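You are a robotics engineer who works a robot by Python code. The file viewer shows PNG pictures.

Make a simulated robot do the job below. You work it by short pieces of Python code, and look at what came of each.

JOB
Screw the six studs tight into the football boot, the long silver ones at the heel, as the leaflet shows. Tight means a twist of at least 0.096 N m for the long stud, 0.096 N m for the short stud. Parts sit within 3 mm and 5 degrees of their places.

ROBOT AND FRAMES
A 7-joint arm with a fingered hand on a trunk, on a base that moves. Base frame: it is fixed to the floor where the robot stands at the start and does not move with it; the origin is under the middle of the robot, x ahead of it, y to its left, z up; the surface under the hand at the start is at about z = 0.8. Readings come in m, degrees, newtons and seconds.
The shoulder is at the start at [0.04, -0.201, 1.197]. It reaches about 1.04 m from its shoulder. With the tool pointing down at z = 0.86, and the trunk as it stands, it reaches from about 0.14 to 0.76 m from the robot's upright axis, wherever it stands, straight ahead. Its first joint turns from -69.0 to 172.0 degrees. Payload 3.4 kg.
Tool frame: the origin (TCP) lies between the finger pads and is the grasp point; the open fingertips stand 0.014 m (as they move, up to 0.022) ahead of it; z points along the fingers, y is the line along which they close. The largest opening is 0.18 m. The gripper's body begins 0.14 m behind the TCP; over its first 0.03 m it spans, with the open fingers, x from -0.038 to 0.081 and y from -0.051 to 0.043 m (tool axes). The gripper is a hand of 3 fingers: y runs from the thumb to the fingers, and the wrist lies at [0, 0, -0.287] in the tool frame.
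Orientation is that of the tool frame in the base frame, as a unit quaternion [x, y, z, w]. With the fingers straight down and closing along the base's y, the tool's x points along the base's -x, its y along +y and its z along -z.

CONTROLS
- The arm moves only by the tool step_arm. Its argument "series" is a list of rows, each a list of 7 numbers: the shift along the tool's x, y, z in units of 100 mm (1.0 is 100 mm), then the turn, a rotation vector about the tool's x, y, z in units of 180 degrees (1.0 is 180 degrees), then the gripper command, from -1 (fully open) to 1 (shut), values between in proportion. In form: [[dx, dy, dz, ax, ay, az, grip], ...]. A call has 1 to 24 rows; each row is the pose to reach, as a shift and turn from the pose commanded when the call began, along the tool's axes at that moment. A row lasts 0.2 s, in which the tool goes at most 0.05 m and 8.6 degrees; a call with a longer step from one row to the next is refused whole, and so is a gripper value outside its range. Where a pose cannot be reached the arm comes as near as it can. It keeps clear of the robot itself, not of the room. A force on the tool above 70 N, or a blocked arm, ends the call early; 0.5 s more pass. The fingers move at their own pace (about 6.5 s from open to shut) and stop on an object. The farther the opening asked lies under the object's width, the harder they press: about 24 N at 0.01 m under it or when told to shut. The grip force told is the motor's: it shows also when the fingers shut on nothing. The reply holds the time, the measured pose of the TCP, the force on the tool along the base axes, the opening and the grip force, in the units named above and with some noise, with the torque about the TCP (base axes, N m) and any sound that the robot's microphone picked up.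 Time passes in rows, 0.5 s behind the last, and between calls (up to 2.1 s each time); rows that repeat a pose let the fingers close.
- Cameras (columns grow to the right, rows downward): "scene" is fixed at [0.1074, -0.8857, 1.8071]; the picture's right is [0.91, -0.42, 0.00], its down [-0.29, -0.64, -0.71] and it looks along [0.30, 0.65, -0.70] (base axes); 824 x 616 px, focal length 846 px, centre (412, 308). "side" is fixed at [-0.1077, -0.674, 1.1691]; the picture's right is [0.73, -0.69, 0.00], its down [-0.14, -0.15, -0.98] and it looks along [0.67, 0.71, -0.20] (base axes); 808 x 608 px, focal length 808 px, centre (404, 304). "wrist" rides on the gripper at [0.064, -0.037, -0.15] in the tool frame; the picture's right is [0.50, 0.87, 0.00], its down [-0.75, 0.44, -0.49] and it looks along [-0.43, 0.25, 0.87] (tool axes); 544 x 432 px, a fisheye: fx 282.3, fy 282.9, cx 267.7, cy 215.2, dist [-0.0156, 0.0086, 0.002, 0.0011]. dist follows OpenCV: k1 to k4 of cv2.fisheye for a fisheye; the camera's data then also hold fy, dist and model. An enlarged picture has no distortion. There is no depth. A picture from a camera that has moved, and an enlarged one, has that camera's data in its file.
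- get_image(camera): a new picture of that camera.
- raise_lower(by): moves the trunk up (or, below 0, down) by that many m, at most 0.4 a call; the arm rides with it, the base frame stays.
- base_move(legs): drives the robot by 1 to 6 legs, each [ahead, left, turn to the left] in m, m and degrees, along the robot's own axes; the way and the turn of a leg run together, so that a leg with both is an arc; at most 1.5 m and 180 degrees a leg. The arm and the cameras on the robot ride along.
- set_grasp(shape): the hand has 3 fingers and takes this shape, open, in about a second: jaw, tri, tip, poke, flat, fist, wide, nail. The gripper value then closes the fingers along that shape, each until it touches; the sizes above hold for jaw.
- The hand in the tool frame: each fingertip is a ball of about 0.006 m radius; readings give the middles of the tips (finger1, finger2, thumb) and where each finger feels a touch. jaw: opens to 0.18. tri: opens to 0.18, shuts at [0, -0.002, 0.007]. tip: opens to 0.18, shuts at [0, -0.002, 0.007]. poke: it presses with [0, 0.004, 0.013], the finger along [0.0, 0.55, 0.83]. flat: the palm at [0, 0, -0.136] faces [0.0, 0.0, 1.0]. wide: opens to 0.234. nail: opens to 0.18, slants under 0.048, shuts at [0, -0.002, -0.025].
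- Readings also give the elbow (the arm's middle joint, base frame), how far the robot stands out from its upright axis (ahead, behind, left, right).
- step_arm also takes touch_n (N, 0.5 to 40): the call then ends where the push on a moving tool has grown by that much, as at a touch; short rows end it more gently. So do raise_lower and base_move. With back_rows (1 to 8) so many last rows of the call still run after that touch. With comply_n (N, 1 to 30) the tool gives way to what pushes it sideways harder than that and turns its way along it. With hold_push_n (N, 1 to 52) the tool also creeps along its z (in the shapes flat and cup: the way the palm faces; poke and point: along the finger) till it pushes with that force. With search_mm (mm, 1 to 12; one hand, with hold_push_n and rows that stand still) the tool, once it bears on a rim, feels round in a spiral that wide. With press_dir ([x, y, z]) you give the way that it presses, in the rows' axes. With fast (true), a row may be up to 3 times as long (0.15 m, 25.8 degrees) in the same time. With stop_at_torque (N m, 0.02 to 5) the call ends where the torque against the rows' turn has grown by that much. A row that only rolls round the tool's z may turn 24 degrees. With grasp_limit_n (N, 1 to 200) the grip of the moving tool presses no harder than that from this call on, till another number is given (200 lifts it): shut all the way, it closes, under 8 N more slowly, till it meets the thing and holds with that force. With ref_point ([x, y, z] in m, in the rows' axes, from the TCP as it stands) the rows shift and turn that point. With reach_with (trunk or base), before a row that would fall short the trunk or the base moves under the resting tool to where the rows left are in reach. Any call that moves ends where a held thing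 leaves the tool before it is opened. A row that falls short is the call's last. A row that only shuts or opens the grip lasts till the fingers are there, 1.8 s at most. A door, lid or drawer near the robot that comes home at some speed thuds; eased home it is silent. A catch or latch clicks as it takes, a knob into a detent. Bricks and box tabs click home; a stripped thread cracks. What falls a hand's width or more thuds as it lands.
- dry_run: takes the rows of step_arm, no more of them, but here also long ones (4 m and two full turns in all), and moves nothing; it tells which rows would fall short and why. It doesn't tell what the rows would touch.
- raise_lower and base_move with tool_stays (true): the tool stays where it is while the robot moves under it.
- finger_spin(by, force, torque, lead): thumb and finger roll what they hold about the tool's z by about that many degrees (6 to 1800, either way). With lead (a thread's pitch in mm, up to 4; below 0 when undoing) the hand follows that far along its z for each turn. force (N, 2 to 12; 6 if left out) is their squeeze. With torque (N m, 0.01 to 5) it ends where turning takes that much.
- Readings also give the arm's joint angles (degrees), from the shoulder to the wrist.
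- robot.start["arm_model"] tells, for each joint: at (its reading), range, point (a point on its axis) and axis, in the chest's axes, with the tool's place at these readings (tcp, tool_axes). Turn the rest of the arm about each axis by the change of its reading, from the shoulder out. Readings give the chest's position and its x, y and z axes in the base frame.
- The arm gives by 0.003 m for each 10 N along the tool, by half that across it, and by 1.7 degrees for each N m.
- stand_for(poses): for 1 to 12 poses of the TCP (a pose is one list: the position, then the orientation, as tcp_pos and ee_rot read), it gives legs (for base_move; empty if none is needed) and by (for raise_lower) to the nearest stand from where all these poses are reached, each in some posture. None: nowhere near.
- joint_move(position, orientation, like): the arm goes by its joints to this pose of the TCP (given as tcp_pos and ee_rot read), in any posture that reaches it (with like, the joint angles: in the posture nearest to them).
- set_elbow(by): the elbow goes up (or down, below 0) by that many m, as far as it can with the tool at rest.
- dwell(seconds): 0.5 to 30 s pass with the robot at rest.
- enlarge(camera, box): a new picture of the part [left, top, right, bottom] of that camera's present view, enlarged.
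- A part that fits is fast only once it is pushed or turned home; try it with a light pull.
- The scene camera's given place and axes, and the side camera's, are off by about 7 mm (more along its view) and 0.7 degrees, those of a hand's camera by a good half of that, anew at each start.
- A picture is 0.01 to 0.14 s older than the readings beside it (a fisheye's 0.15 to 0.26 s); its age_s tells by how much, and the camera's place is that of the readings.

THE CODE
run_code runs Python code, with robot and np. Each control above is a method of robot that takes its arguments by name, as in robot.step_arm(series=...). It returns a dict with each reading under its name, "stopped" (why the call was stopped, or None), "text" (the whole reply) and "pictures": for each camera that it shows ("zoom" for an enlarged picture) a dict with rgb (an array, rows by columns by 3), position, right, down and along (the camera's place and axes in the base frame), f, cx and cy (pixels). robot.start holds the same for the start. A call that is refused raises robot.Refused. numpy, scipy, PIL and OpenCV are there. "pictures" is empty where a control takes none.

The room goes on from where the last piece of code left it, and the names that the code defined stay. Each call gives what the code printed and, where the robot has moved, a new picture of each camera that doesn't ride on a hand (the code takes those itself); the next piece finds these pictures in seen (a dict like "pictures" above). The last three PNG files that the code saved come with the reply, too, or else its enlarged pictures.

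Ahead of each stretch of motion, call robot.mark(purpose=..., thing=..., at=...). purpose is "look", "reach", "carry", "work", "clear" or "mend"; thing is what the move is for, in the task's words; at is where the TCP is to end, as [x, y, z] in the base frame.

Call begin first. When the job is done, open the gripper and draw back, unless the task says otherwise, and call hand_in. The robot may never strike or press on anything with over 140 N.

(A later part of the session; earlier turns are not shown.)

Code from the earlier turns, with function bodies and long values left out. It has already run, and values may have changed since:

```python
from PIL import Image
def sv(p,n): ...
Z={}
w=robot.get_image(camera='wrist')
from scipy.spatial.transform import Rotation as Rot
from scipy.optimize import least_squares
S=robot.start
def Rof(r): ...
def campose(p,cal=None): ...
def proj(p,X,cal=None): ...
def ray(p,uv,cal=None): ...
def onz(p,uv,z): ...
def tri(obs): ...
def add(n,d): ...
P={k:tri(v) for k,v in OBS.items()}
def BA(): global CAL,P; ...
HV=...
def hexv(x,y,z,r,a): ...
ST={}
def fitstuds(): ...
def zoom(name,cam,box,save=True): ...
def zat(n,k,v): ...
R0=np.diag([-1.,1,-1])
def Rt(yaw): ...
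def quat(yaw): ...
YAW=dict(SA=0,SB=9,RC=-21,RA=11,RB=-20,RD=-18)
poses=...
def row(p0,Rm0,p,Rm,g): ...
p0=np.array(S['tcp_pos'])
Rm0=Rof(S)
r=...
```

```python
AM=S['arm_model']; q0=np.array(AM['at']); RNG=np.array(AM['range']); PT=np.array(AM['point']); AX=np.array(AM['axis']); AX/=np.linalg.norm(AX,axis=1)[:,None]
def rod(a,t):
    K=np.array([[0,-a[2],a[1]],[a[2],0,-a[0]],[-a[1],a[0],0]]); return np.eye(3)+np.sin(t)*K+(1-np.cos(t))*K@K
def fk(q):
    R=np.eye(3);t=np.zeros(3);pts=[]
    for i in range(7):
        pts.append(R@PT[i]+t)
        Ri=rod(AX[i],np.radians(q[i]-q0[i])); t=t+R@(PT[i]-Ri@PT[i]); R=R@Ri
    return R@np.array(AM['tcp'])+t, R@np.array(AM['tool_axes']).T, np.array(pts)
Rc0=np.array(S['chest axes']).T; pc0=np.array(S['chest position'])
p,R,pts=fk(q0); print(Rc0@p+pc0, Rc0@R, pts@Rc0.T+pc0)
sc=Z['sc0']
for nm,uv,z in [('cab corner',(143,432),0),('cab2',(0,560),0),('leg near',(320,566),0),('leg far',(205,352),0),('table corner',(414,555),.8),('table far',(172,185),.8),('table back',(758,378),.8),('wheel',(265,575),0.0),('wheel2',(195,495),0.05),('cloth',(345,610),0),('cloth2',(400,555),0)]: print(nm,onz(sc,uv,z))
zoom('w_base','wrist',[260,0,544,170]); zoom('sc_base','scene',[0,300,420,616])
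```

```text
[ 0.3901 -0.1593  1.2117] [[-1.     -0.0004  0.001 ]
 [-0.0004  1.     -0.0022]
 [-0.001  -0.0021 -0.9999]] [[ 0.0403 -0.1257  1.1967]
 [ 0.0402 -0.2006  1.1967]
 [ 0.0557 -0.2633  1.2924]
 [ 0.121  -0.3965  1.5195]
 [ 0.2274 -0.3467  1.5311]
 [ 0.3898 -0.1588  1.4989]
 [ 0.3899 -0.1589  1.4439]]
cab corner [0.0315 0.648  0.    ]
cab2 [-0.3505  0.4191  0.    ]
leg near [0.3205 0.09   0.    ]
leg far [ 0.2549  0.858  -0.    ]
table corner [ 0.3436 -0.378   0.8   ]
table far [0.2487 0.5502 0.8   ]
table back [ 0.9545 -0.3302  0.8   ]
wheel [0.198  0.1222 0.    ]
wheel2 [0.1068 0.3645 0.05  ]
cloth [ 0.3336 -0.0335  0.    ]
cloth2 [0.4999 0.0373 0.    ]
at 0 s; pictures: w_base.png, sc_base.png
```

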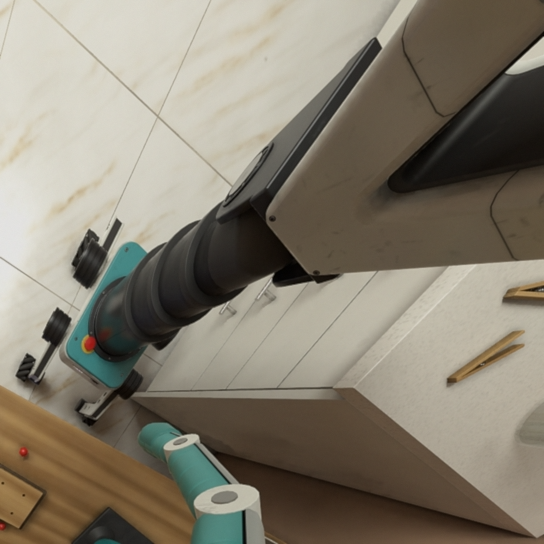

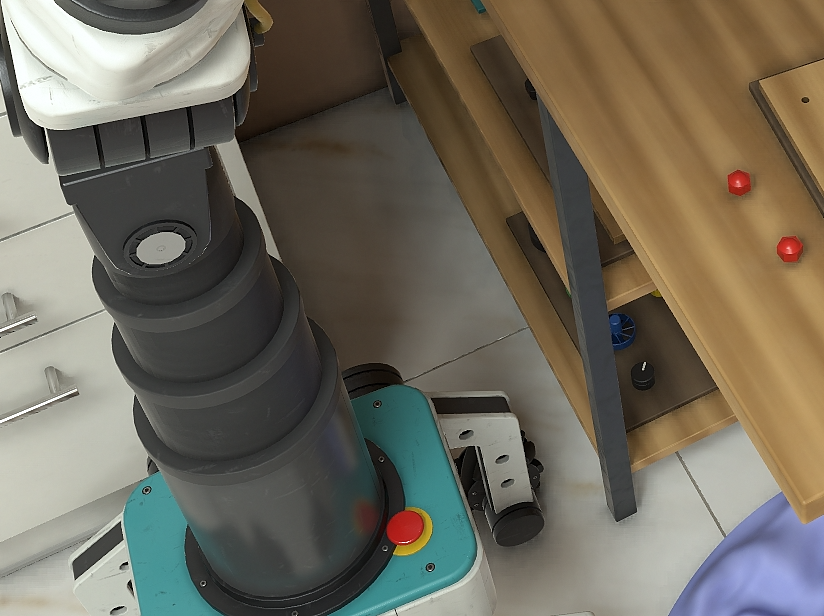

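```python
def chest(x,y,h,dz=0):
    Rz=Rot.from_euler('z',h,degrees=True).as_matrix(); return Rz@pc0+np.array([x,y,dz]), Rz@Rc0
MID=RNG.mean(1); HALF=(RNG[:,1]-RNG[:,0])/2
def ik(pt,Rg,ch,qs):
    pc,Rc=ch; pl=Rc.T@(np.array(pt)-pc); Rl=Rc.T@Rg
    def f(q):
        p,R,_=fk(q)
        return np.concatenate([(p-pl)*1000,Rot.from_matrix(R.T@Rl).as_rotvec()*300,((q-MID)/HALF)**4])
    s=least_squares(f,np.clip(qs,RNG[:,0]+.1,RNG[:,1]-.1),bounds=(RNG[:,0],RNG[:,1]),max_nfev=150); 
    return s.x,np.linalg.norm(s.fun[:6]),Rc@fk(s.x)[2][3]+pc
TG={k:[ST[k][0],ST[k][1],.815] for k in ST}; TG.update({k:[P[k][0],P[k][1],1.0] for k in ['H1','T1','T2']})
for x,y,h in [(0,0,35),(0,0,50),(0,0,65)]:
    print('stand',x,y,h)
    for k,t in TG.items():
        q,e,el=ik(t,Rt(60),chest(x,y,h),q0); print('  ',k,q.round(0),round(e,1),el.round(2))
```

```text
stand 0 0 35
   SB [ 46. 119. -79. 119. -84.  52.  65.] 0.0 [ 0.26 -0.49  1.32]
   RC [ 17. 107. -46. 100. -77.  57.  62.] 0.0 [ 0.36 -0.45  1.29]
   RA [ -2. 105. -21. 136. -99.  61. 111.] 0.0 [ 0.39 -0.43  1.28]
   RB [ 33. 112. -61. 134. -96.  55.  94.] 0.0 [ 0.32 -0.47  1.31]
   RD [-38. 119.  10. 105. -75.  52.  88.] 0.0 [ 0.46 -0.33  1.32]
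   SA [-17. 105.  -4. 114. -87.  60.  90.] 0.0 [ 0.42 -0.41  1.28]
   H1 [-46. 138.  51. 109. -65.  73. 118.] 0.0 [ 0.48 -0.2   1.38]
   T1 [-66. 147.  74.  91. -72.  77. 120.] 64.5 [ 0.52 -0.11  1.31]
   T2 [-66. 147.  72.  84. -72.  78. 113.] 57.7 [ 0.52 -0.11  1.3 ]
stand 0 0 50
   SB [ 30. 135. -98. 121. -61.  24.  43.] 0.0 [ 0.33 -0.37  1.42]
   RC [ 45. 122. -86. 104. -71.  48.  55.] 0.0 [ 0.37 -0.41  1.33]
   RA [  43.  119.  -76.  141. -102.   52.  109.] 0.0 [ 0.39 -0.4   1.32]
   RB [ 38. 131. -85. 137. -95.  37.  90.] 0.0 [ 0.34 -0.39  1.39]
   RD [ 20. 108. -47. 111. -83.  56.  89.] 0.0 [ 0.46 -0.34  1.29]
   SA [ 40. 114. -70. 119. -86.  54.  88.] 0.0 [ 0.41 -0.38  1.31]
   H1 [-26. 124.  30. 119. -66.  73. 122.] 0.0 [ 0.51 -0.19  1.38]
   T1 [-53. 144.  54.  89. -63.  76. 121.] 0.0 [ 0.52 -0.01  1.36]
   T2 [-53. 142.  50.  83. -62.  77. 113.] 0.0 [ 0.52 -0.02  1.35]
stand 0 0 65
   SB [ -28.  128.  -94.  117. -107.  -38.  113.] 0.0 [ 0.54 -0.08  1.38]
   RC [  16.  133. -106.  114.   -2.   18.   -4.] 0.0 [ 0.45 -0.23  1.43]
   RA [  29.  136.  -90.  142. -104.   26.  111.] 0.0 [ 0.42 -0.27  1.42]
   RB [-15. 136. -91. 136. -91. -20.  95.] 0.0 [ 0.5  -0.1   1.44]
   RD [ 47. 124. -85. 115. -79.  48.  83.] 0.0 [ 0.45 -0.3   1.34]
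   SA [ 39. 132. -91. 122. -76.  35.  77.] 0.0 [ 0.42 -0.3   1.39]
   H1 [ 15. 117. -12. 126. -68.  74. 123.] 0.0 [ 0.51 -0.2   1.37]
   T1 [-36. 129.  33. 100. -63.  73. 125.] 0.0 [ 0.54 -0.    1.38]
   T2 [-34. 127.  29.  94. -62.  74. 116.] 0.0 [ 0.54 -0.02  1.37]
at 0 s; pictures: none, as the robot has not moved
```

```python
TG2={k:TG[k] for k in ['SB','RC','RA','RB','RD','H1','T1','T2']}
for x,y,h,dz in [(0,0,55,0),(0,0,45,.12),(0,0,55,.12),(0,0,55,-.1)]:
    print('stand',x,y,h,dz)
    for k,t in TG2.items():
        q,e,el=ik(t,Rt(120),chest(x,y,h,dz),np.array([0,115,-20,110,-75,60,30.])); print('  ',k,q.round(0),round(e,1),el.round(2))
si=Z['si0']
# wall plane from table back edge
A_=onz(sc,(758,378),.8);B_=onz(sc,(440,95),.8); print(A_,B_)
n_=np.cross(B_-A_,[0,0,1]); n_/=np.linalg.norm(n_)
Wp=np.array([0.9303,-0.004,1.259])
for uv in [(218,45),(218,90),(540,3),(380,24)]:
    o,d=ray(si,uv); print(uv,o+d*((Wp-o)@n_)/(d@n_))
zoom('shelf','side',[130,0,660,200])
```

```text
stand 0 0 55 0
   SB [  27.  138. -107.  123.  -43.   16.  -36.] 0.0 [ 0.35 -0.33  1.44]
   RC [ 39. 127. -91. 105. -61.  40. -12.] 0.0 [ 0.39 -0.37  1.37]
   RA [  40.  125.  -81.  142. -102.   45.   49.] 0.0 [ 0.39 -0.37  1.36]
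   RB [ 23. 135. -88. 137. -92.  21.  29.] 0.0 [ 0.38 -0.32  1.43]
   RD [ 37. 112. -66. 113. -83.  55.  28.] 0.0 [ 0.46 -0.34  1.3 ]
   H1 [-17. 118.  21. 121. -68.  75.  64.] 0.0 [ 0.52 -0.2   1.37]
   T1 [-49. 139.  48.  93. -63.  75.  63.] 0.0 [ 0.53 -0.01  1.36]
   T2 [-48. 137.  44.  87. -61.  75.  54.] 0.0 [ 0.53 -0.02  1.36]
stand 0 0 45 0.12
   SB [  6. 115. -81. 112. -71.  11.  -0.] 0.0 [ 0.43 -0.37  1.45]
   RC [ 11. 106. -67.  95. -68.  32.  -3.] 0.0 [ 0.44 -0.38  1.4 ]
   RA [  13.   98.  -57.  130. -119.   50.   61.] 0.0 [ 0.45 -0.38  1.34]
   RB [  22.  107.  -76.  127. -116.   36.   52.] 0.0 [ 0.42 -0.39  1.4 ]
   RD [  34.   87.  -61.  101. -100.   61.   31.] 0.0 [ 0.47 -0.36  1.28]
   H1 [-46. 131.  34. 117. -76.  58.  66.] 0.0 [ 0.52 -0.15  1.47]
   T1 [-66. 147.  56.  90. -72.  66.  63.] 17.8 [ 0.53 -0.02  1.42]
   T2 [-66. 147.  52.  82. -68.  66.  54.] 9.3 [ 0.53 -0.02  1.41]
stand 0 0 55 0.12
   SB [ -23.  118.  -73.  111. -109.  -12.   52.] 0.0 [ 0.52 -0.22  1.45]
   RC [  5. 114. -86. 102. -25.  13. -39.] 0.0 [ 0.49 -0.29  1.44]
   RA [  32.  106.  -85.  133. -125.   41.   69.] 0.0 [ 0.48 -0.33  1.38]
   RB [  33.  114.  -96.  128. -123.   28.   58.] 0.0 [ 0.45 -0.34  1.42]
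   RD [  6. 102. -52. 104. -88.  40.  32.] 0.0 [ 0.51 -0.29  1.37]
   H1 [-33. 120.  19. 122. -80.  60.  69.] 0.0 [ 0.54 -0.15  1.46]
   T1 [-58. 141.  42.  94. -67.  62.  65.] 0.0 [0.54 0.02 1.44]
   T2 [-57. 139.  38.  88. -64.  61.  55.] 0.0 [0.54 0.01 1.44]
stand 0 0 55 -0.1
   SB [ 116.  147.  -87.  118. -100.  115.   -6.] 27.9 [ 0.22 -0.45  0.98]
   RC [ 70. 134. -85. 105. -77.  73.  -5.] 0.0 [ 0.31 -0.43  1.2 ]
   RA [ 97. 134. -90. 144. -89.  93.  35.] 3.3 [ 0.29 -0.45  1.08]
   RB [101. 147. -90. 139. -91.  98.  17.] 6.9 [ 0.21 -0.47  1.06]
   RD [ 49. 118. -62. 115. -77.  70.  25.] 0.0 [ 0.42 -0.36  1.22]
   H1 [ -7. 122.  23. 116. -57.  85.  59.] 0.0 [ 0.49 -0.21  1.3 ]
   T1 [-43. 139.  53.  87. -59.  86.  60.] 0.0 [ 0.51 -0.02  1.29]
   T2 [-43. 138.  49.  81. -58.  87.  52.] 0.0 [ 0.52 -0.03  1.29]
[ 0.9545 -0.3302  0.8   ] [0.877  0.6286 0.8   ]
(218, 45) [0.8544 0.9344 1.3638]
(218, 90) [0.8538 0.9419 1.2699]
(540, 3) [0.9201 0.1216 1.3636]
(380, 24) [0.8934 0.4522 1.3635]
at 0 s; pictures: shelf.png
```

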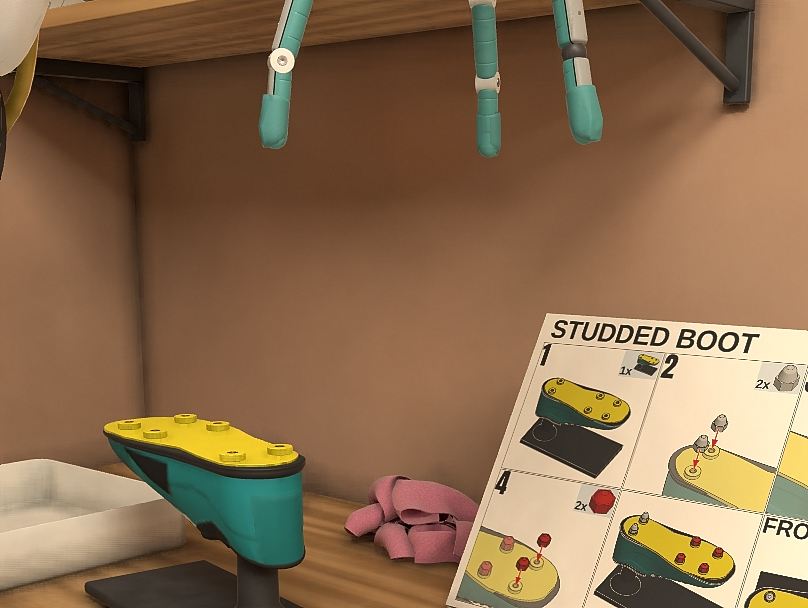

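```python
print(onz(Z['shelf'],(50,5),1.364),onz(Z['shelf'],(82,0),1.364))
base=np.array([-0.0006,-0.0034,0])
def virt(h,pairs,yb=120):
    Rz=Rot.from_euler('z',-h,degrees=True).as_matrix(); rows=[]
    for s_,k in pairs:
        x,y=ST[s_][:2]; ya=yb+YAW[s_]
        for p,yy in [([x,y,.87],ya),([x,y,.813],ya),([x,y+.03,1.0],ya),([*P[k][:2],1.03],yb),([*P[k][:2],.984],yb),([*P[k][:2],1.04],yb),([.5,0.02,1.03],yb)]:
            rows.append(row(p0,Rm0,Rz@(np.array(p)-base)+base,Rz@Rt(yy),-1))
    return robot.dry_run(series=rows)['text'].split('\n')[0]
for h in [48,55,60]:
    for pairs in [[('SA','H2'),('SB','H1')],[('RA','M2'),('RB','M1')],[('RC','T2')],[('RD','T1')]]:
        try: print(h,pairs,virt(h,pairs))
        except robot.Refused as e: print(h,pairs,'REF',e)
```

```text
[0.5085 0.5099 1.364 ] [0.5172 0.4621 1.364 ]
48 [('SA', 'H2'), ('SB', 'H1')] would fall short: row 10, 11 (row 10: joint 1, 6 at its end (1 is at the shoulder); short by 0.023 m and 0.0 degrees; another posture of the arm reaches the last pose; with reach_with the robot looks for a place from which the rows are in reach)
48 [('RA', 'M2'), ('RB', 'M1')] every row is in reach
48 [('RC', 'T2')] every row is in reach
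48 [('RD', 'T1')] every row is in reach
55 [('SA', 'H2'), ('SB', 'H1')] would fall short: row 10, 11 (row 10: joint 1, 6 at its end (1 is at the shoulder); short by 0.041 m and 0.0 degrees; another posture of the arm reaches the last pose; with reach_with the robot looks for a place from which the rows are in reach)
55 [('RA', 'M2'), ('RB', 'M1')] would fall short: row 1, 2, 3, 10 (row 1: joint 4, 6 at its end (1 is at the shoulder); short by 0.147 m and 23.0 degrees; another posture of the arm reaches the last pose; with reach_with the robot looks for a place from which the rows are in reach)
55 [('RC', 'T2')] every row is in reach
55 [('RD', 'T1')] every row is in reach
60 [('SA', 'H2'), ('SB', 'H1')] would fall short: row 10, 11 (row 10: joint 1, 6 at its end (1 is at the shoulder); short by 0.049 m and 0.0 degrees; another posture of the arm reaches the last pose; with reach_with the robot looks for a place from which the rows are in reach)
60 [('RA', 'M2'), ('RB', 'M1')] would fall short: row 1, 2, 3, 10, 11 (row 1: joint 4, 6 at its end (1 is at the shoulder); short by 0.201 m and 28.0 degrees; another posture of the arm reaches the last pose; with reach_with the robot looks for a place from which the rows are in reach)
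60 [('RC', 'T2')] every row is in reach
60 [('RD', 'T1')] every row is in reach
at 0 s; pictures: scene, side
```

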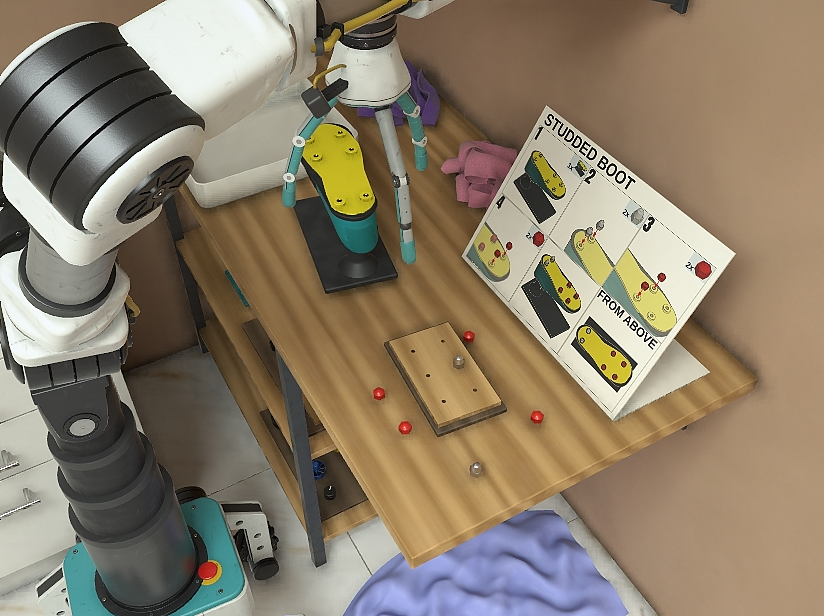

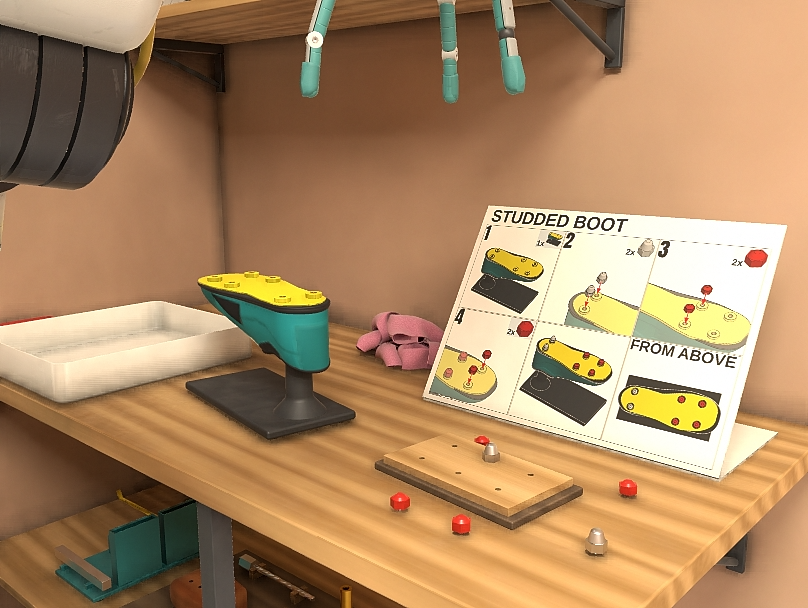

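```python
zoom('shelf2','side',[130,0,270,105]); zoom('shelf3','scene',[380,0,720,120]); zoom('shelf4','side',[510,0,650,105])
```

```text
at 0 s; pictures: shelf2.png, shelf3.png, shelf4.png
```

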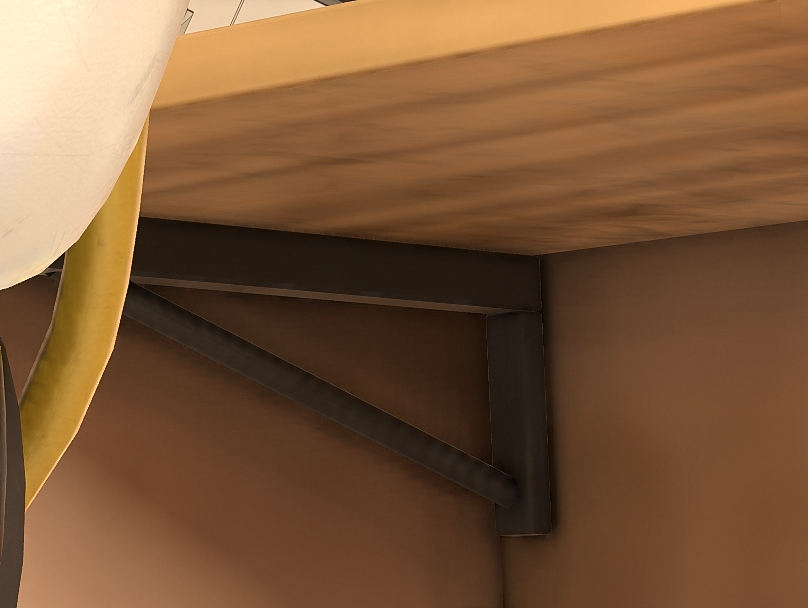

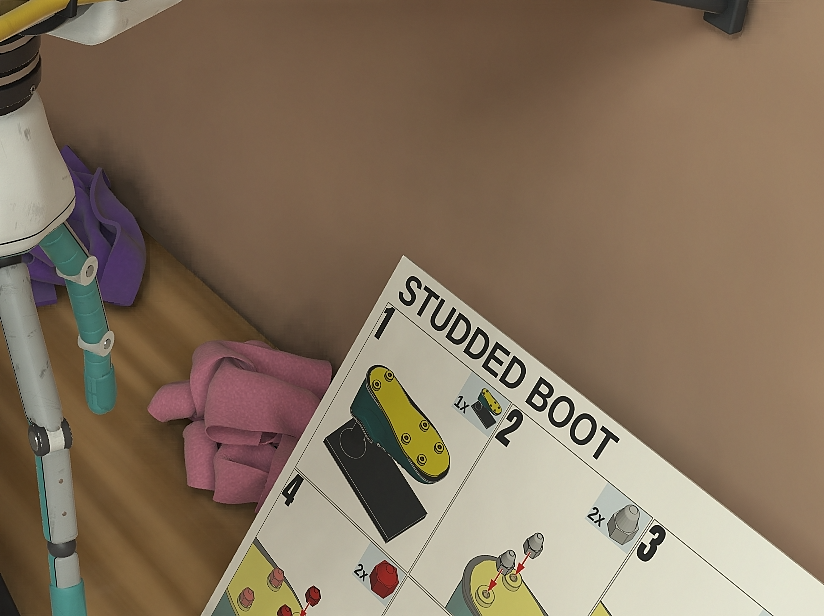

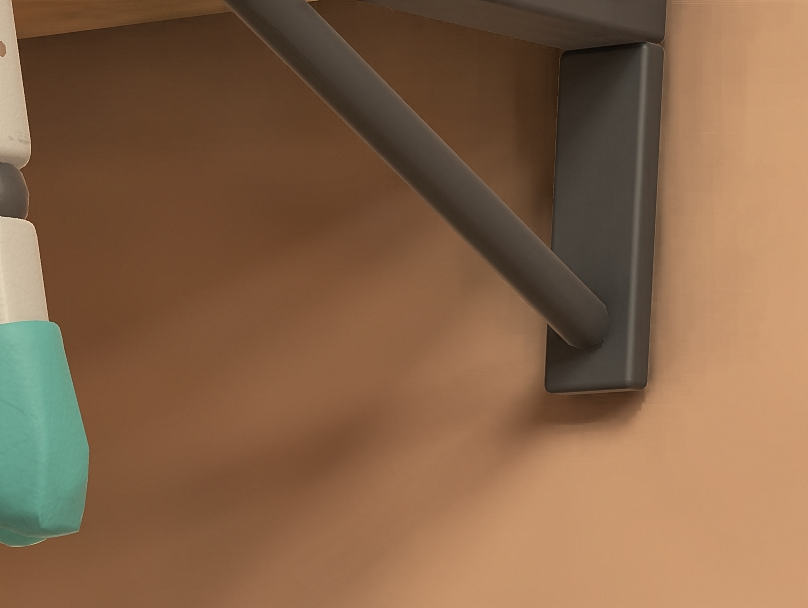

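```python
print(onz(Z['shelf2'],(155,108),1.364),onz(Z['shelf2'],(750,2),1.364))
def virt(h,pairs,yb=120,bx=0,by=0):
    Rz=Rot.from_euler('z',-h,degrees=True).as_matrix(); rows=[]
    for s_,k in pairs:
        x,y=ST[s_][:2]; ya=yb+YAW[s_]
        for p,yy in [([.5,0.02,1.03],yb),([x,y,.87],ya),([x,y,.813],ya),([x,y,.87],ya),([.5,0.02,1.02],yb),([*P[k][:2],1.03],yb),([*P[k][:2],.984],yb),([*P[k][:2],1.04],yb)]:
            rows.append(row(p0,Rm0,Rz@(np.array(p)-base-[bx,by,0])+base,Rz@Rt(yy),-1))
    return robot.dry_run(series=rows)['text'].split('\n')[0][:150]
for h in [40,44,48,52]:
    for pairs in [[('SA','H2'),('SB','H1')],[('RA','M2'),('RB','M1')],[('RC','T2'),('RD','T1')]]:
        try: print(h,pairs,virt(h,pairs))
        except robot.Refused as e: print(h,pairs,'REF',e)
```

```text
[0.5762 0.6635 1.364 ] [0.6007 0.3891 1.364 ]
40 [('SA', 'H2'), ('SB', 'H1')] every row is in reach
40 [('RA', 'M2'), ('RB', 'M1')] every row is in reach
40 [('RC', 'T2'), ('RD', 'T1')] would fall short: row 6, 7, 8, 14, 15, 16 (row 6: joint 1, 2 at its end (1 is at the shoulder); short by 0.035 m and 0.0 degrees; another posture of t
44 [('SA', 'H2'), ('SB', 'H1')] every row is in reach
44 [('RA', 'M2'), ('RB', 'M1')] every row is in reach
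44 [('RC', 'T2'), ('RD', 'T1')] would fall short: row 14, 15, 16 (row 14: joint 1, 2 at its end (1 is at the shoulder); short by 0.01 m and 0.0 degrees; another posture of the arm re
48 [('SA', 'H2'), ('SB', 'H1')] every row is in reach
48 [('RA', 'M2'), ('RB', 'M1')] every row is in reach
48 [('RC', 'T2'), ('RD', 'T1')] every row is in reach
52 [('SA', 'H2'), ('SB', 'H1')] every row is in reach
52 [('RA', 'M2'), ('RB', 'M1')] every row is in reach
52 [('RC', 'T2'), ('RD', 'T1')] every row is in reach
at 0 s; pictures: scene, side
```

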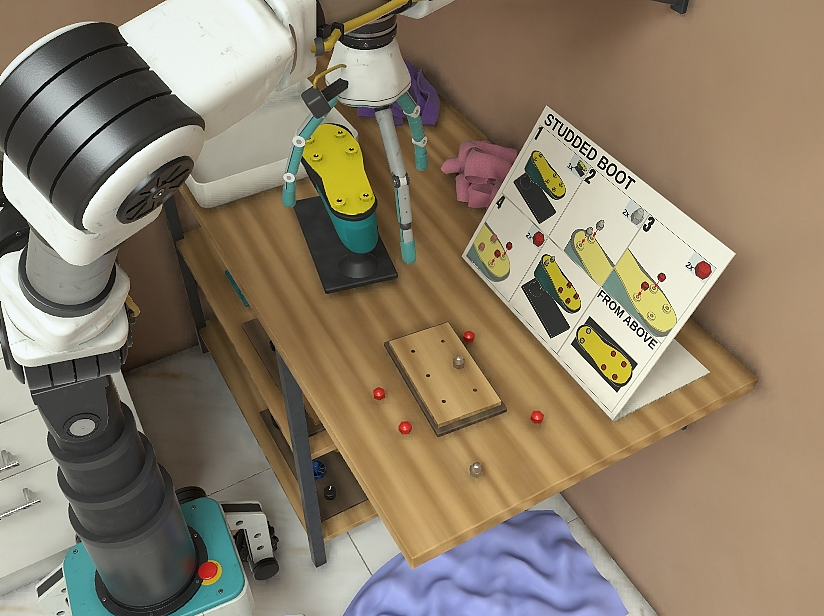

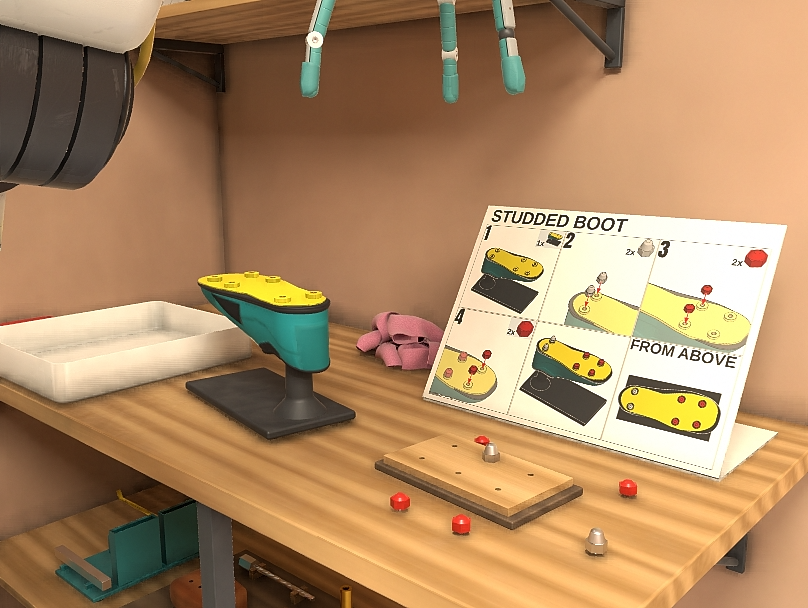

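```python
wb=Z['w_base']
for z in [.85,.9]: print('cab top corner',onz(wb,(335,386),z),'edge',onz(wb,(447,268),z))
print('cab bottom',onz(wb,(140,392),.05),onz(wb,(168,357),.05), 'handle',tri([('w_base',(266,293)),('sc_base',(40,405))]),tri([('w_base',(226,311)),('sc_base',(40,405))]))
print('base bits',[onz(wb,uv,.08) for uv in [(120,219),(20,378),(75,410),(72,260)]])
for x,y,h in [(-.1,0,45),(-.12,0,48),(-.1,-.04,50)]:
    print('stand',x,y,h)
    for k,t in dict(TG2,M2=[*P['M2'][:2],1.0],H2=[*P['H2'][:2],1.0]).items():
        q,e,el=ik(t,Rt(120),chest(x,y,h,0),np.array([0,115,-20,110,-75,60,30.])); print('  ',k,q.round(0),round(e,1),el.round(2))
    for pairs in [[('SA','H2'),('SB','H1')],[('RA','M2'),('RB','M1')],[('RC','T2'),('RD','T1')]]:
        print(h,pairs,virt(h,pairs,bx=x,by=y))
```

```text
cab top corner [0.0333 0.2885 0.85  ] edge [-0.1285  0.2732  0.85  ]
cab top corner [0.0627 0.2405 0.9   ] edge [-0.0832  0.2266  0.9   ]
cab bottom [0.0231 0.3153 0.05  ] [-0.1329  0.3244  0.05  ] handle [-0.223   0.2719  0.4005] [-0.2148  0.2837  0.325 ]
base bits [array([-0.3124, -0.1298,  0.08  ]), array([ 0.2535, -0.1845,  0.08  ]), array([0.2326, 0.0982, 0.08  ]), array([-0.15  , -0.2111,  0.08  ])]
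stand -0.1 0 45
   SB [ 45. 121. -85. 104. -72.  49.  -8.] 0.0 [ 0.24 -0.44  1.33]
   RC [ 24. 108. -59.  83. -65.  56. -11.] 0.0 [ 0.33 -0.39  1.29]
   RA [ 30. 110. -57. 123. -90.  56.  34.] 0.0 [ 0.31 -0.4   1.3 ]
   RB [ 44. 117. -76. 120. -86.  53.  19.] 0.0 [ 0.26 -0.43  1.32]
   RD [-27. 108.  -1.  90. -72.  58.  14.] 0.0 [ 0.39 -0.31  1.28]
   H1 [-36. 127.  34. 101. -64.  74.  45.] 0.0 [ 0.4  -0.2   1.37]
   T1 [-65. 147.  66.  70. -69.  85.  47.] 0.0 [ 0.43 -0.02  1.31]
   T2 [-66. 147.  64.  61. -68.  86.  38.] 1.8 [ 0.43 -0.02  1.3 ]
   M2 [-55. 142.  47.  72. -59.  78.  37.] 0.0 [ 0.42 -0.06  1.34]
   H2 [-37. 128.  32.  94. -62.  75.  38.] 0.0 [ 0.41 -0.19  1.37]
45 [('SA', 'H2'), ('SB', 'H1')] every row is in reach
45 [('RA', 'M2'), ('RB', 'M1')] every row is in reach
45 [('RC', 'T2'), ('RD', 'T1')] would fall short: row 6, 7, 8 (row 6: joint 1, 2 at its end (1 is at the shoulder); short by 0.005 m and 0.0 degrees; another posture of the arm reach
stand -0.12 0 48
   SB [ 44. 123. -87. 101. -67.  47. -12.] 0.0 [ 0.23 -0.42  1.34]
   RC [ 26. 108. -64.  80. -61.  56. -15.] 0.0 [ 0.32 -0.37  1.29]
   RA [ 37. 112. -65. 121. -88.  55.  31.] 0.0 [ 0.29 -0.39  1.3 ]
   RB [ 46. 120. -80. 118. -84.  51.  16.] 0.0 [ 0.25 -0.42  1.32]
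   RD [-18. 103.  -7.  87. -74.  62.  13.] 0.0 [ 0.38 -0.31  1.26]
   H1 [-32. 125.  28. 100. -64.  75.  43.] 0.0 [ 0.39 -0.19  1.37]
   T1 [-58. 146.  51.  69. -60.  79.  42.] 0.0 [ 0.4  -0.01  1.34]
   T2 [-60. 146.  49.  60. -58.  81.  33.] 0.0 [ 0.41 -0.    1.33]
   M2 [-53. 140.  42.  70. -58.  78.  34.] 0.0 [ 0.41 -0.06  1.35]
   H2 [-33. 125.  27.  93. -62.  75.  36.] 0.0 [ 0.39 -0.19  1.37]
48 [('SA', 'H2'), ('SB', 'H1')] every row is in reach
48 [('RA', 'M2'), ('RB', 'M1')] every row is in reach
48 [('RC', 'T2'), ('RD', 'T1')] every row is in reach
stand -0.1 -0.04 50
   SB [ 45. 125. -88. 108. -72.  46.  -4.] 0.0 [ 0.26 -0.45  1.34]
   RC [ 31. 110. -68.  87. -65.  55.  -7.] 0.0 [ 0.34 -0.41  1.3 ]
   RA [ 32. 111. -59. 125. -91.  56.  40.] 0.0 [ 0.34 -0.4   1.3 ]
   RB [ 45. 119. -78. 123. -87.  52.  25.] 0.0 [ 0.28 -0.44  1.32]
   RD [-18. 104.  -7.  91. -76.  61.  19.] 0.0 [ 0.41 -0.33  1.27]
   H1 [-35. 127.  32. 100. -64.  74.  48.] 0.0 [ 0.42 -0.2   1.37]
   T1 [-62. 147.  59.  66. -65.  83.  46.] 0.0 [ 0.43 -0.02  1.32]
   T2 [-64. 147.  58.  57. -64.  85.  37.] 0.0 [ 0.43 -0.01  1.31]
   M2 [-54. 141.  45.  69. -58.  78.  37.] 0.0 [ 0.43 -0.07  1.34]
   H2 [-35. 127.  30.  93. -62.  75.  41.] 0.0 [ 0.42 -0.2   1.37]
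50 [('SA', 'H2'), ('SB', 'H1')] every row is in reach
50 [('RA', 'M2'), ('RB', 'M1')] every row is in reach
50 [('RC', 'T2'), ('RD', 'T1')] every row is in reach
at 0 s; pictures: scene, side
```

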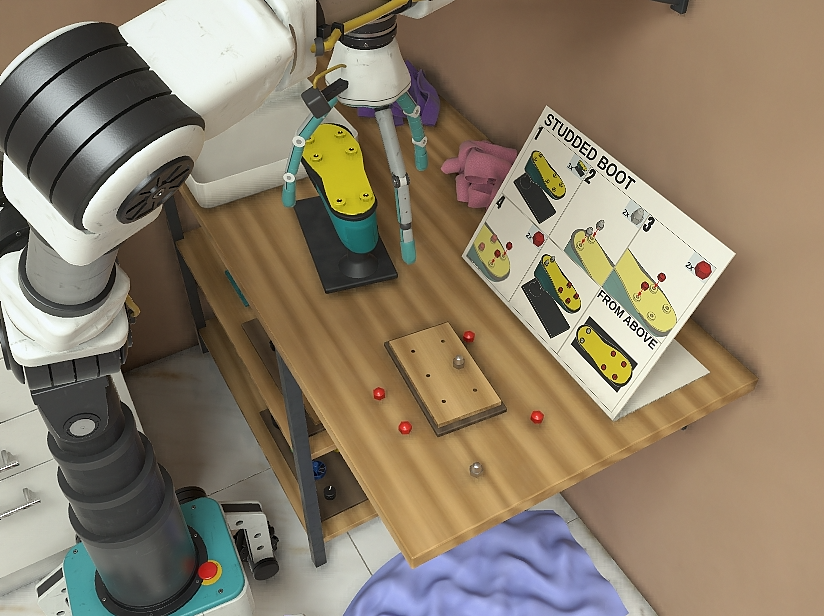

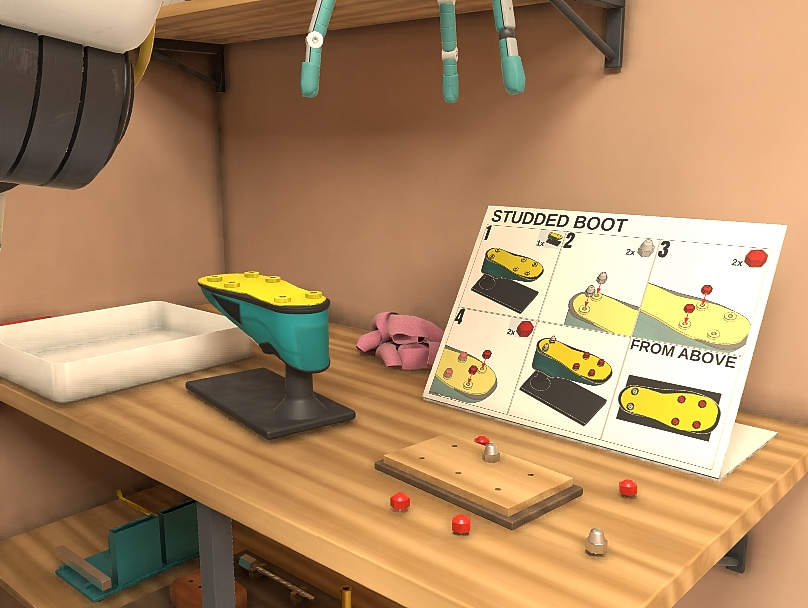

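```python
ok=True
for pairs in [[('SA','H2'),('SB','H1')],[('RA','M2'),('RB','M1')],[('RC','T2'),('RD','T1')]]:
    t=virt(56,pairs,bx=-.089,by=-.047); print(t); ok&=t.startswith('every')
if ok:
    robot.mark(purpose='reach',thing='long silver stud on the board',at=[0.539,-0.123,0.831])
    r=robot.base_move(legs=[[-0.105,0,56]]); print(r['text'])
    r=robot.set_grasp(shape='tip'); print(r['text']); L=r
```

```text
every row is in reach
every row is in reach
every row is in reach
clock: 5.9
tcp_pos: [0.377, 0.0148, 1.2096]
ee_rot: [-0.226, 0.974, 0.002, -0.001]
ft_force: [1.4, -0.3, 0.8]
moment: [0.01, -0.02, 0.0]
grip_width: 0.18
grasp_force: 0.0
shape: jaw
fingertips: [[0.0831, 0.0477, 0.0071], [-0.0826, 0.0473, 0.0071], [-0.0005, -0.0955, 0.0072]]
joint angles: [-5.3, 147.1, 28.9, 107.3, -33.5, 82.4, 123.6]
elbow: [0.2358, -0.3153, 1.5183]
trunk travel left (down, up): [-0.304, 0.238]
robot x, y, heading: [-0.0513, -0.0131, 26.1]
stands out: [0.485, 0.275, 0.26, 0.487]
chest position: [-0.0247, -0.0059, 1.1983]
chest axes: [[0.8952, 0.4401, -0.0703], [-0.4409, 0.8975, 0.004], [0.0649, 0.0275, 0.9975]]
stops so far: 1
stopped in leg 1: the robot was blocked (the scanner: something stands in the base's way); the commanded pose is now the measured one
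clock: 6.8
tcp_pos: [0.377, 0.0148, 1.2096]
ee_rot: [-0.226, 0.974, 0.002, -0.001]
ft_force: [0.3, -0.3, -0.4]
moment: [0.0, -0.01, 0.0]
grip_width: 0.18
grasp_force: 0.1
shape: tip
fingertips: [[0.0831, 0.0477, 0.0071], [-0.0826, 0.0473, 0.0071], [-0.0005, -0.0955, 0.0072]]
joint angles: [-5.3, 147.1, 28.9, 107.3, -33.5, 82.4, 123.6]
elbow: [0.2358, -0.3153, 1.5183]
trunk travel left (down, up): [-0.304, 0.238]
robot x, y, heading: [-0.0513, -0.0131, 26.1]
stands out: [0.485, 0.275, 0.26, 0.487]
chest position: [-0.0247, -0.0059, 1.1983]
chest axes: [[0.8952, 0.4401, -0.0703], [-0.441, 0.8975, 0.004], [0.0649, 0.0275, 0.9975]]
stops so far: 1
at 7 s; pictures: scene, side
```

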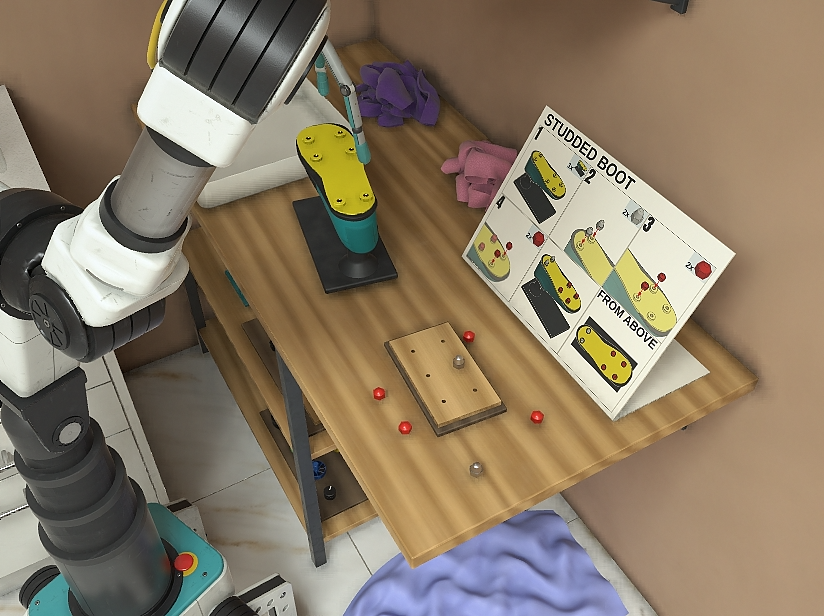

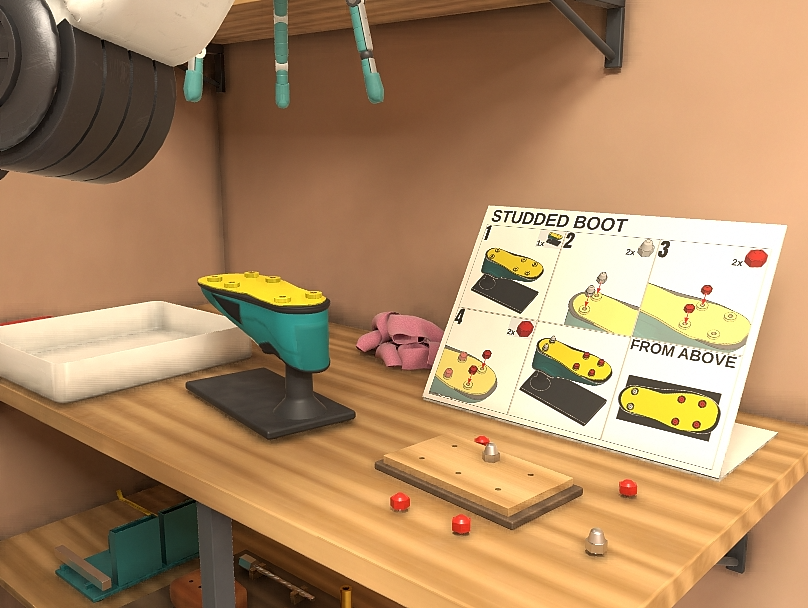

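```python
w=robot.get_image(camera='wrist')['pictures']['wrist']; Image.fromarray(w['rgb']).resize((1088,864)).save('w.png')
zoom('w_base2','wrist',[260,0,470,150]); zoom('sc_base2','scene',[0,380,320,616])
```

```text
at 7 s; pictures: w.png, w_base2.png, sc_base2.png
```

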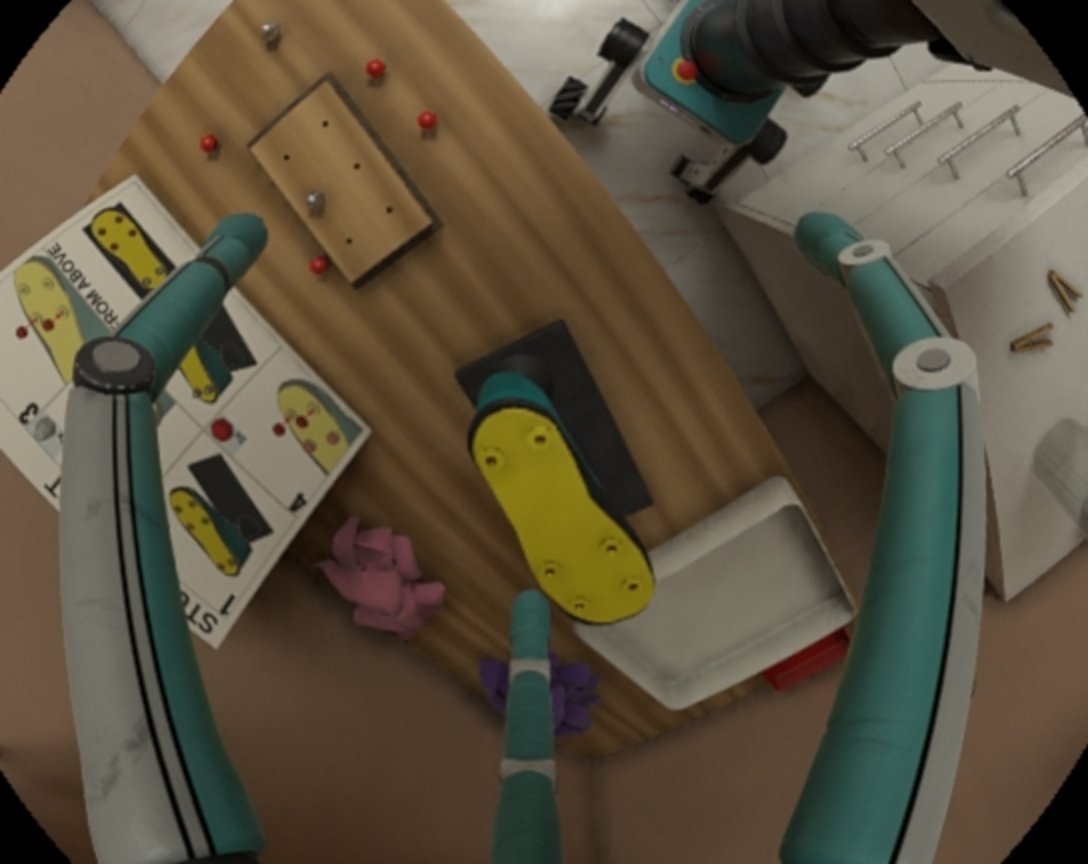

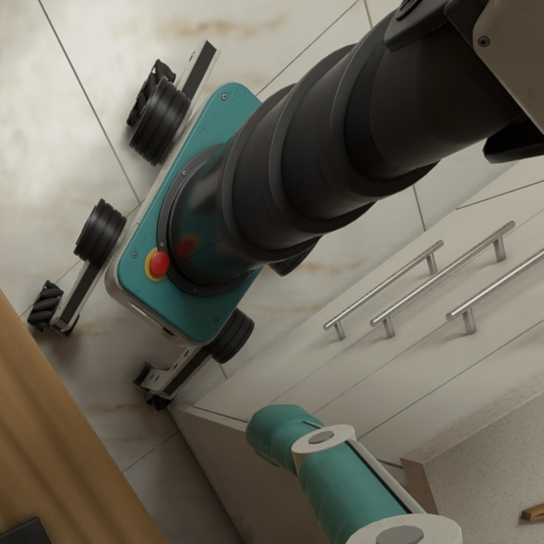

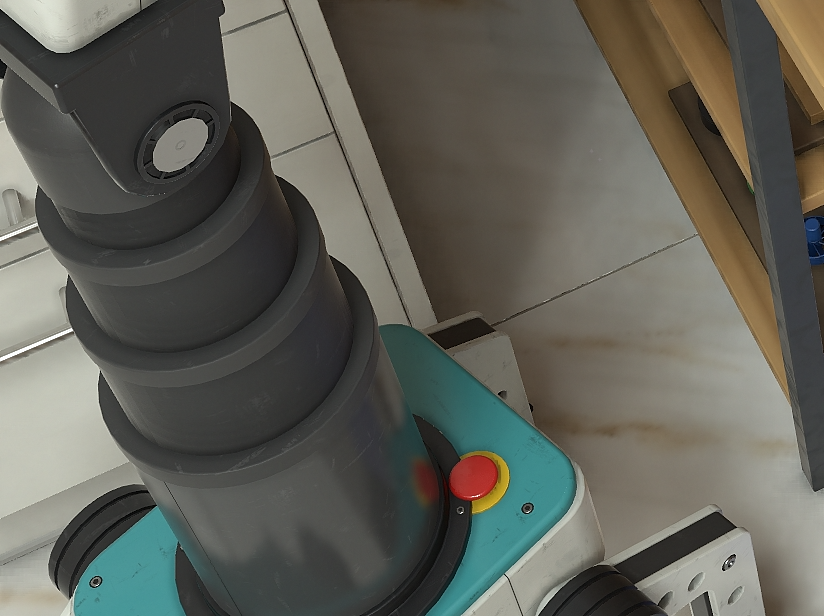

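```python
fr=tri([('w_base2',(62,328)),('sc_base2',(722,512))]); b=np.array([-0.0513,-0.0131,0]); print('FR',fr,np.linalg.norm((fr-b)[:2]),np.degrees(np.arctan2((fr-b)[1],(fr-b)[0]))-26.1)
fl=tri([('w_base2',(163,398)),('sc_base2',(485,322))]); print('FL',fl,np.linalg.norm((fl-b)[:2]),np.degrees(np.arctan2((fl-b)[1],(fl-b)[0]))-26.1)
for uv,z in [((28,320),.04),((160,410),.04),((168,408),0),((175,404),.08),((215,50),.17),((420,235),.0)]:
    q=onz(Z['w_base2'],uv,z); print(uv,q,np.linalg.norm((q-b)[:2]),np.degrees(np.arctan2((q-b)[1],(q-b)[0]))-26.1)
print('top corner',tri([('w_base2',(400,459)),('w_base',(335,386))]))
zoom('w_boot2','wrist',[220,190,340,320]); zoom('w_studs2','wrist',[90,5,230,150])
```

```text
FR [ 0.2192 -0.0255  0.2365] 0.27075094797540156 -28.732531392799686
FL [0.0945 0.2228 0.2304] 0.27727612378441774 32.18476638436205
(28, 320) [ 0.267 -0.086  0.04 ] 0.3265683376875479 -38.998375743986884
(160, 410) [0.0785 0.2881 0.04  ] 0.3280129570431232 40.58490810391503
(168, 408) [0.0498 0.3059 0.    ] 0.33459377952232283 46.31998145894142
(175, 404) [0.0473 0.2865 0.08  ] 0.31542079955533525 45.685471751900046
(215, 50) [-0.2296 -0.241   0.17  ] 0.28933202029585164 -154.1328162711881
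(420, 235) [-0.61   0.287  0.   ] 0.6341794779339073 125.65730031397248
top corner [0.0514 0.2606 0.8785]
at 7 s; pictures: w_boot2.png, w_studs2.png
```

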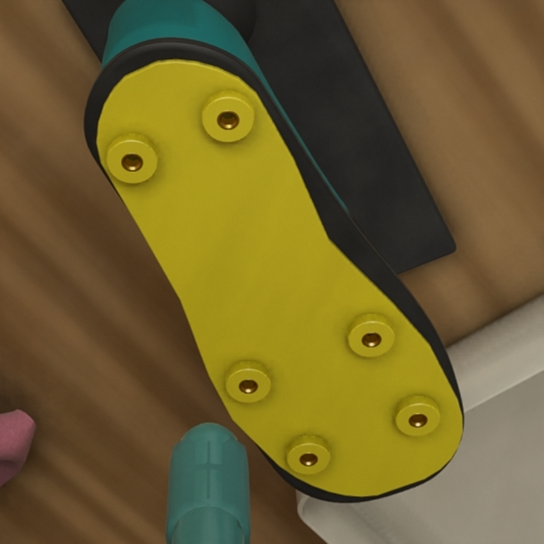

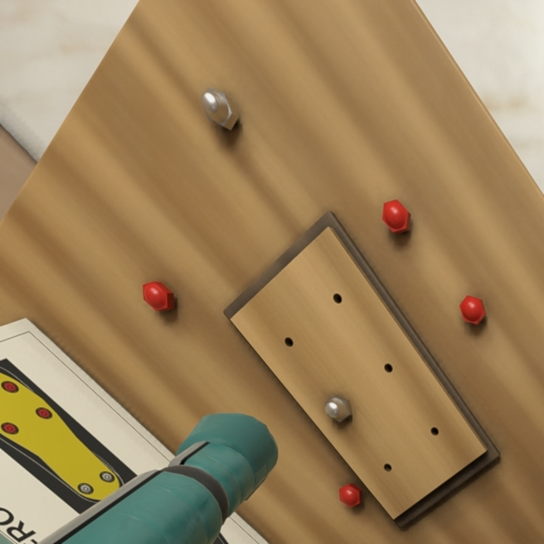

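```python
def virt(h,pairs,bx,by,yb=120):
    bn=L['robot x, y, heading']; b=np.array([bn[0],bn[1],0])
    Rz=Rot.from_euler('z',-(h-bn[2]),degrees=True).as_matrix(); rows=[]
    for s_,k in pairs:
        x,y=ST[s_][:2]; ya=yb+YAW[s_]
        for p,yy in [([.5,0.02,1.03],yb),([x,y,.87],ya),([x,y,.813],ya),([x,y,.87],ya),([.5,0.02,1.02],yb),([*P[k][:2],1.03],yb),([*P[k][:2],.984],yb),([*P[k][:2],1.03],yb)]:
            rows.append(row(np.array(L['tcp_pos']),Rof(L),Rz@(np.array(p)-[bx,by,0])+b,Rz@Rt(yy),-1))
    return robot.dry_run(series=rows)['text'].split('\n')[0][:150]
for x,y,h in [(-.07,-.085,54),(-.07,-.085,58),(-.07,-.085,62)]:
    for pairs in [[('SA','H2'),('SB','H1')],[('RA','M2'),('RB','M1')],[('RC','T2'),('RD','T1')]]:
        print(x,y,h,pairs,virt(h,pairs,x,y))
for k,t in dict(TG2,M2=[*P['M2'][:2],1.0],H2=[*P['H2'][:2],1.0]).items():
    q,e,el=ik(t,Rt(120),chest(-.07,-.085,58,0),np.array([0,115,-20,110,-75,60,30.])); print('  ',k,q.round(0),round(e,1),el.round(2))
for k in ['H1','H2','M1','M2','T1','T2']: print(k,proj(Z['w_boot2'],P[k]))
for k in ['B1','B2','B3','B4','B6']: print(k,proj(Z['w_studs2'],P[k]))
```

```text
-0.07 -0.085 54 [('SA', 'H2'), ('SB', 'H1')] every row is in reach
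-0.07 -0.085 54 [('RA', 'M2'), ('RB', 'M1')] every row is in reach
-0.07 -0.085 54 [('RC', 'T2'), ('RD', 'T1')] every row is in reach
-0.07 -0.085 58 [('SA', 'H2'), ('SB', 'H1')] every row is in reach
-0.07 -0.085 58 [('RA', 'M2'), ('RB', 'M1')] every row is in reach
-0.07 -0.085 58 [('RC', 'T2'), ('RD', 'T1')] every row is in reach
-0.07 -0.085 62 [('SA', 'H2'), ('SB', 'H1')] every row is in reach
-0.07 -0.085 62 [('RA', 'M2'), ('RB', 'M1')] every row is in reach
-0.07 -0.085 62 [('RC', 'T2'), ('RD', 'T1')] every row is in reach
   SB [ 37. 132. -94. 116. -67.  33.  -2.] 0.0 [ 0.31 -0.43  1.39]
   RC [ 42. 118. -83.  96. -66.  50.  -1.] 0.0 [ 0.37 -0.42  1.32]
   RA [ 38. 115. -68. 131. -94.  54.  51.] 0.0 [ 0.39 -0.4   1.31]
   RB [ 45. 125. -83. 130. -91.  47.  35.] 0.0 [ 0.34 -0.44  1.35]
   RD [ 11. 106. -38.  99. -77.  58.  27.] 0.0 [ 0.45 -0.34  1.29]
   H1 [-29. 123.  27. 103. -65.  75.  55.] 0.0 [ 0.46 -0.2   1.37]
   T1 [-57. 144.  49.  70. -60.  79.  50.] 0.0 [ 0.45 -0.02  1.34]
   T2 [-57. 144.  46.  62. -57.  80.  41.] 0.0 [ 0.45 -0.02  1.33]
   M2 [-50. 137.  40.  74. -58.  77.  43.] 0.0 [ 0.47 -0.07  1.35]
   H2 [-29. 123.  24.  98. -64.  75.  48.] 0.0 [ 0.47 -0.2   1.37]
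H1 [230.8637 120.489 ]
H2 [134.6618 161.7084]
M1 [372.9515 339.519 ]
M2 [250.1903 385.7232]
T1 [419.6367 420.4811]
T2 [310.3718 458.6528]
B1 [436.559  432.3652]
B2 [390.4557 369.4678]
B3 [340.0688 300.2801]
B4 [389.3889 468.1566]
B6 [291.3713 343.5673]
at 7 s; pictures: scene, side
```

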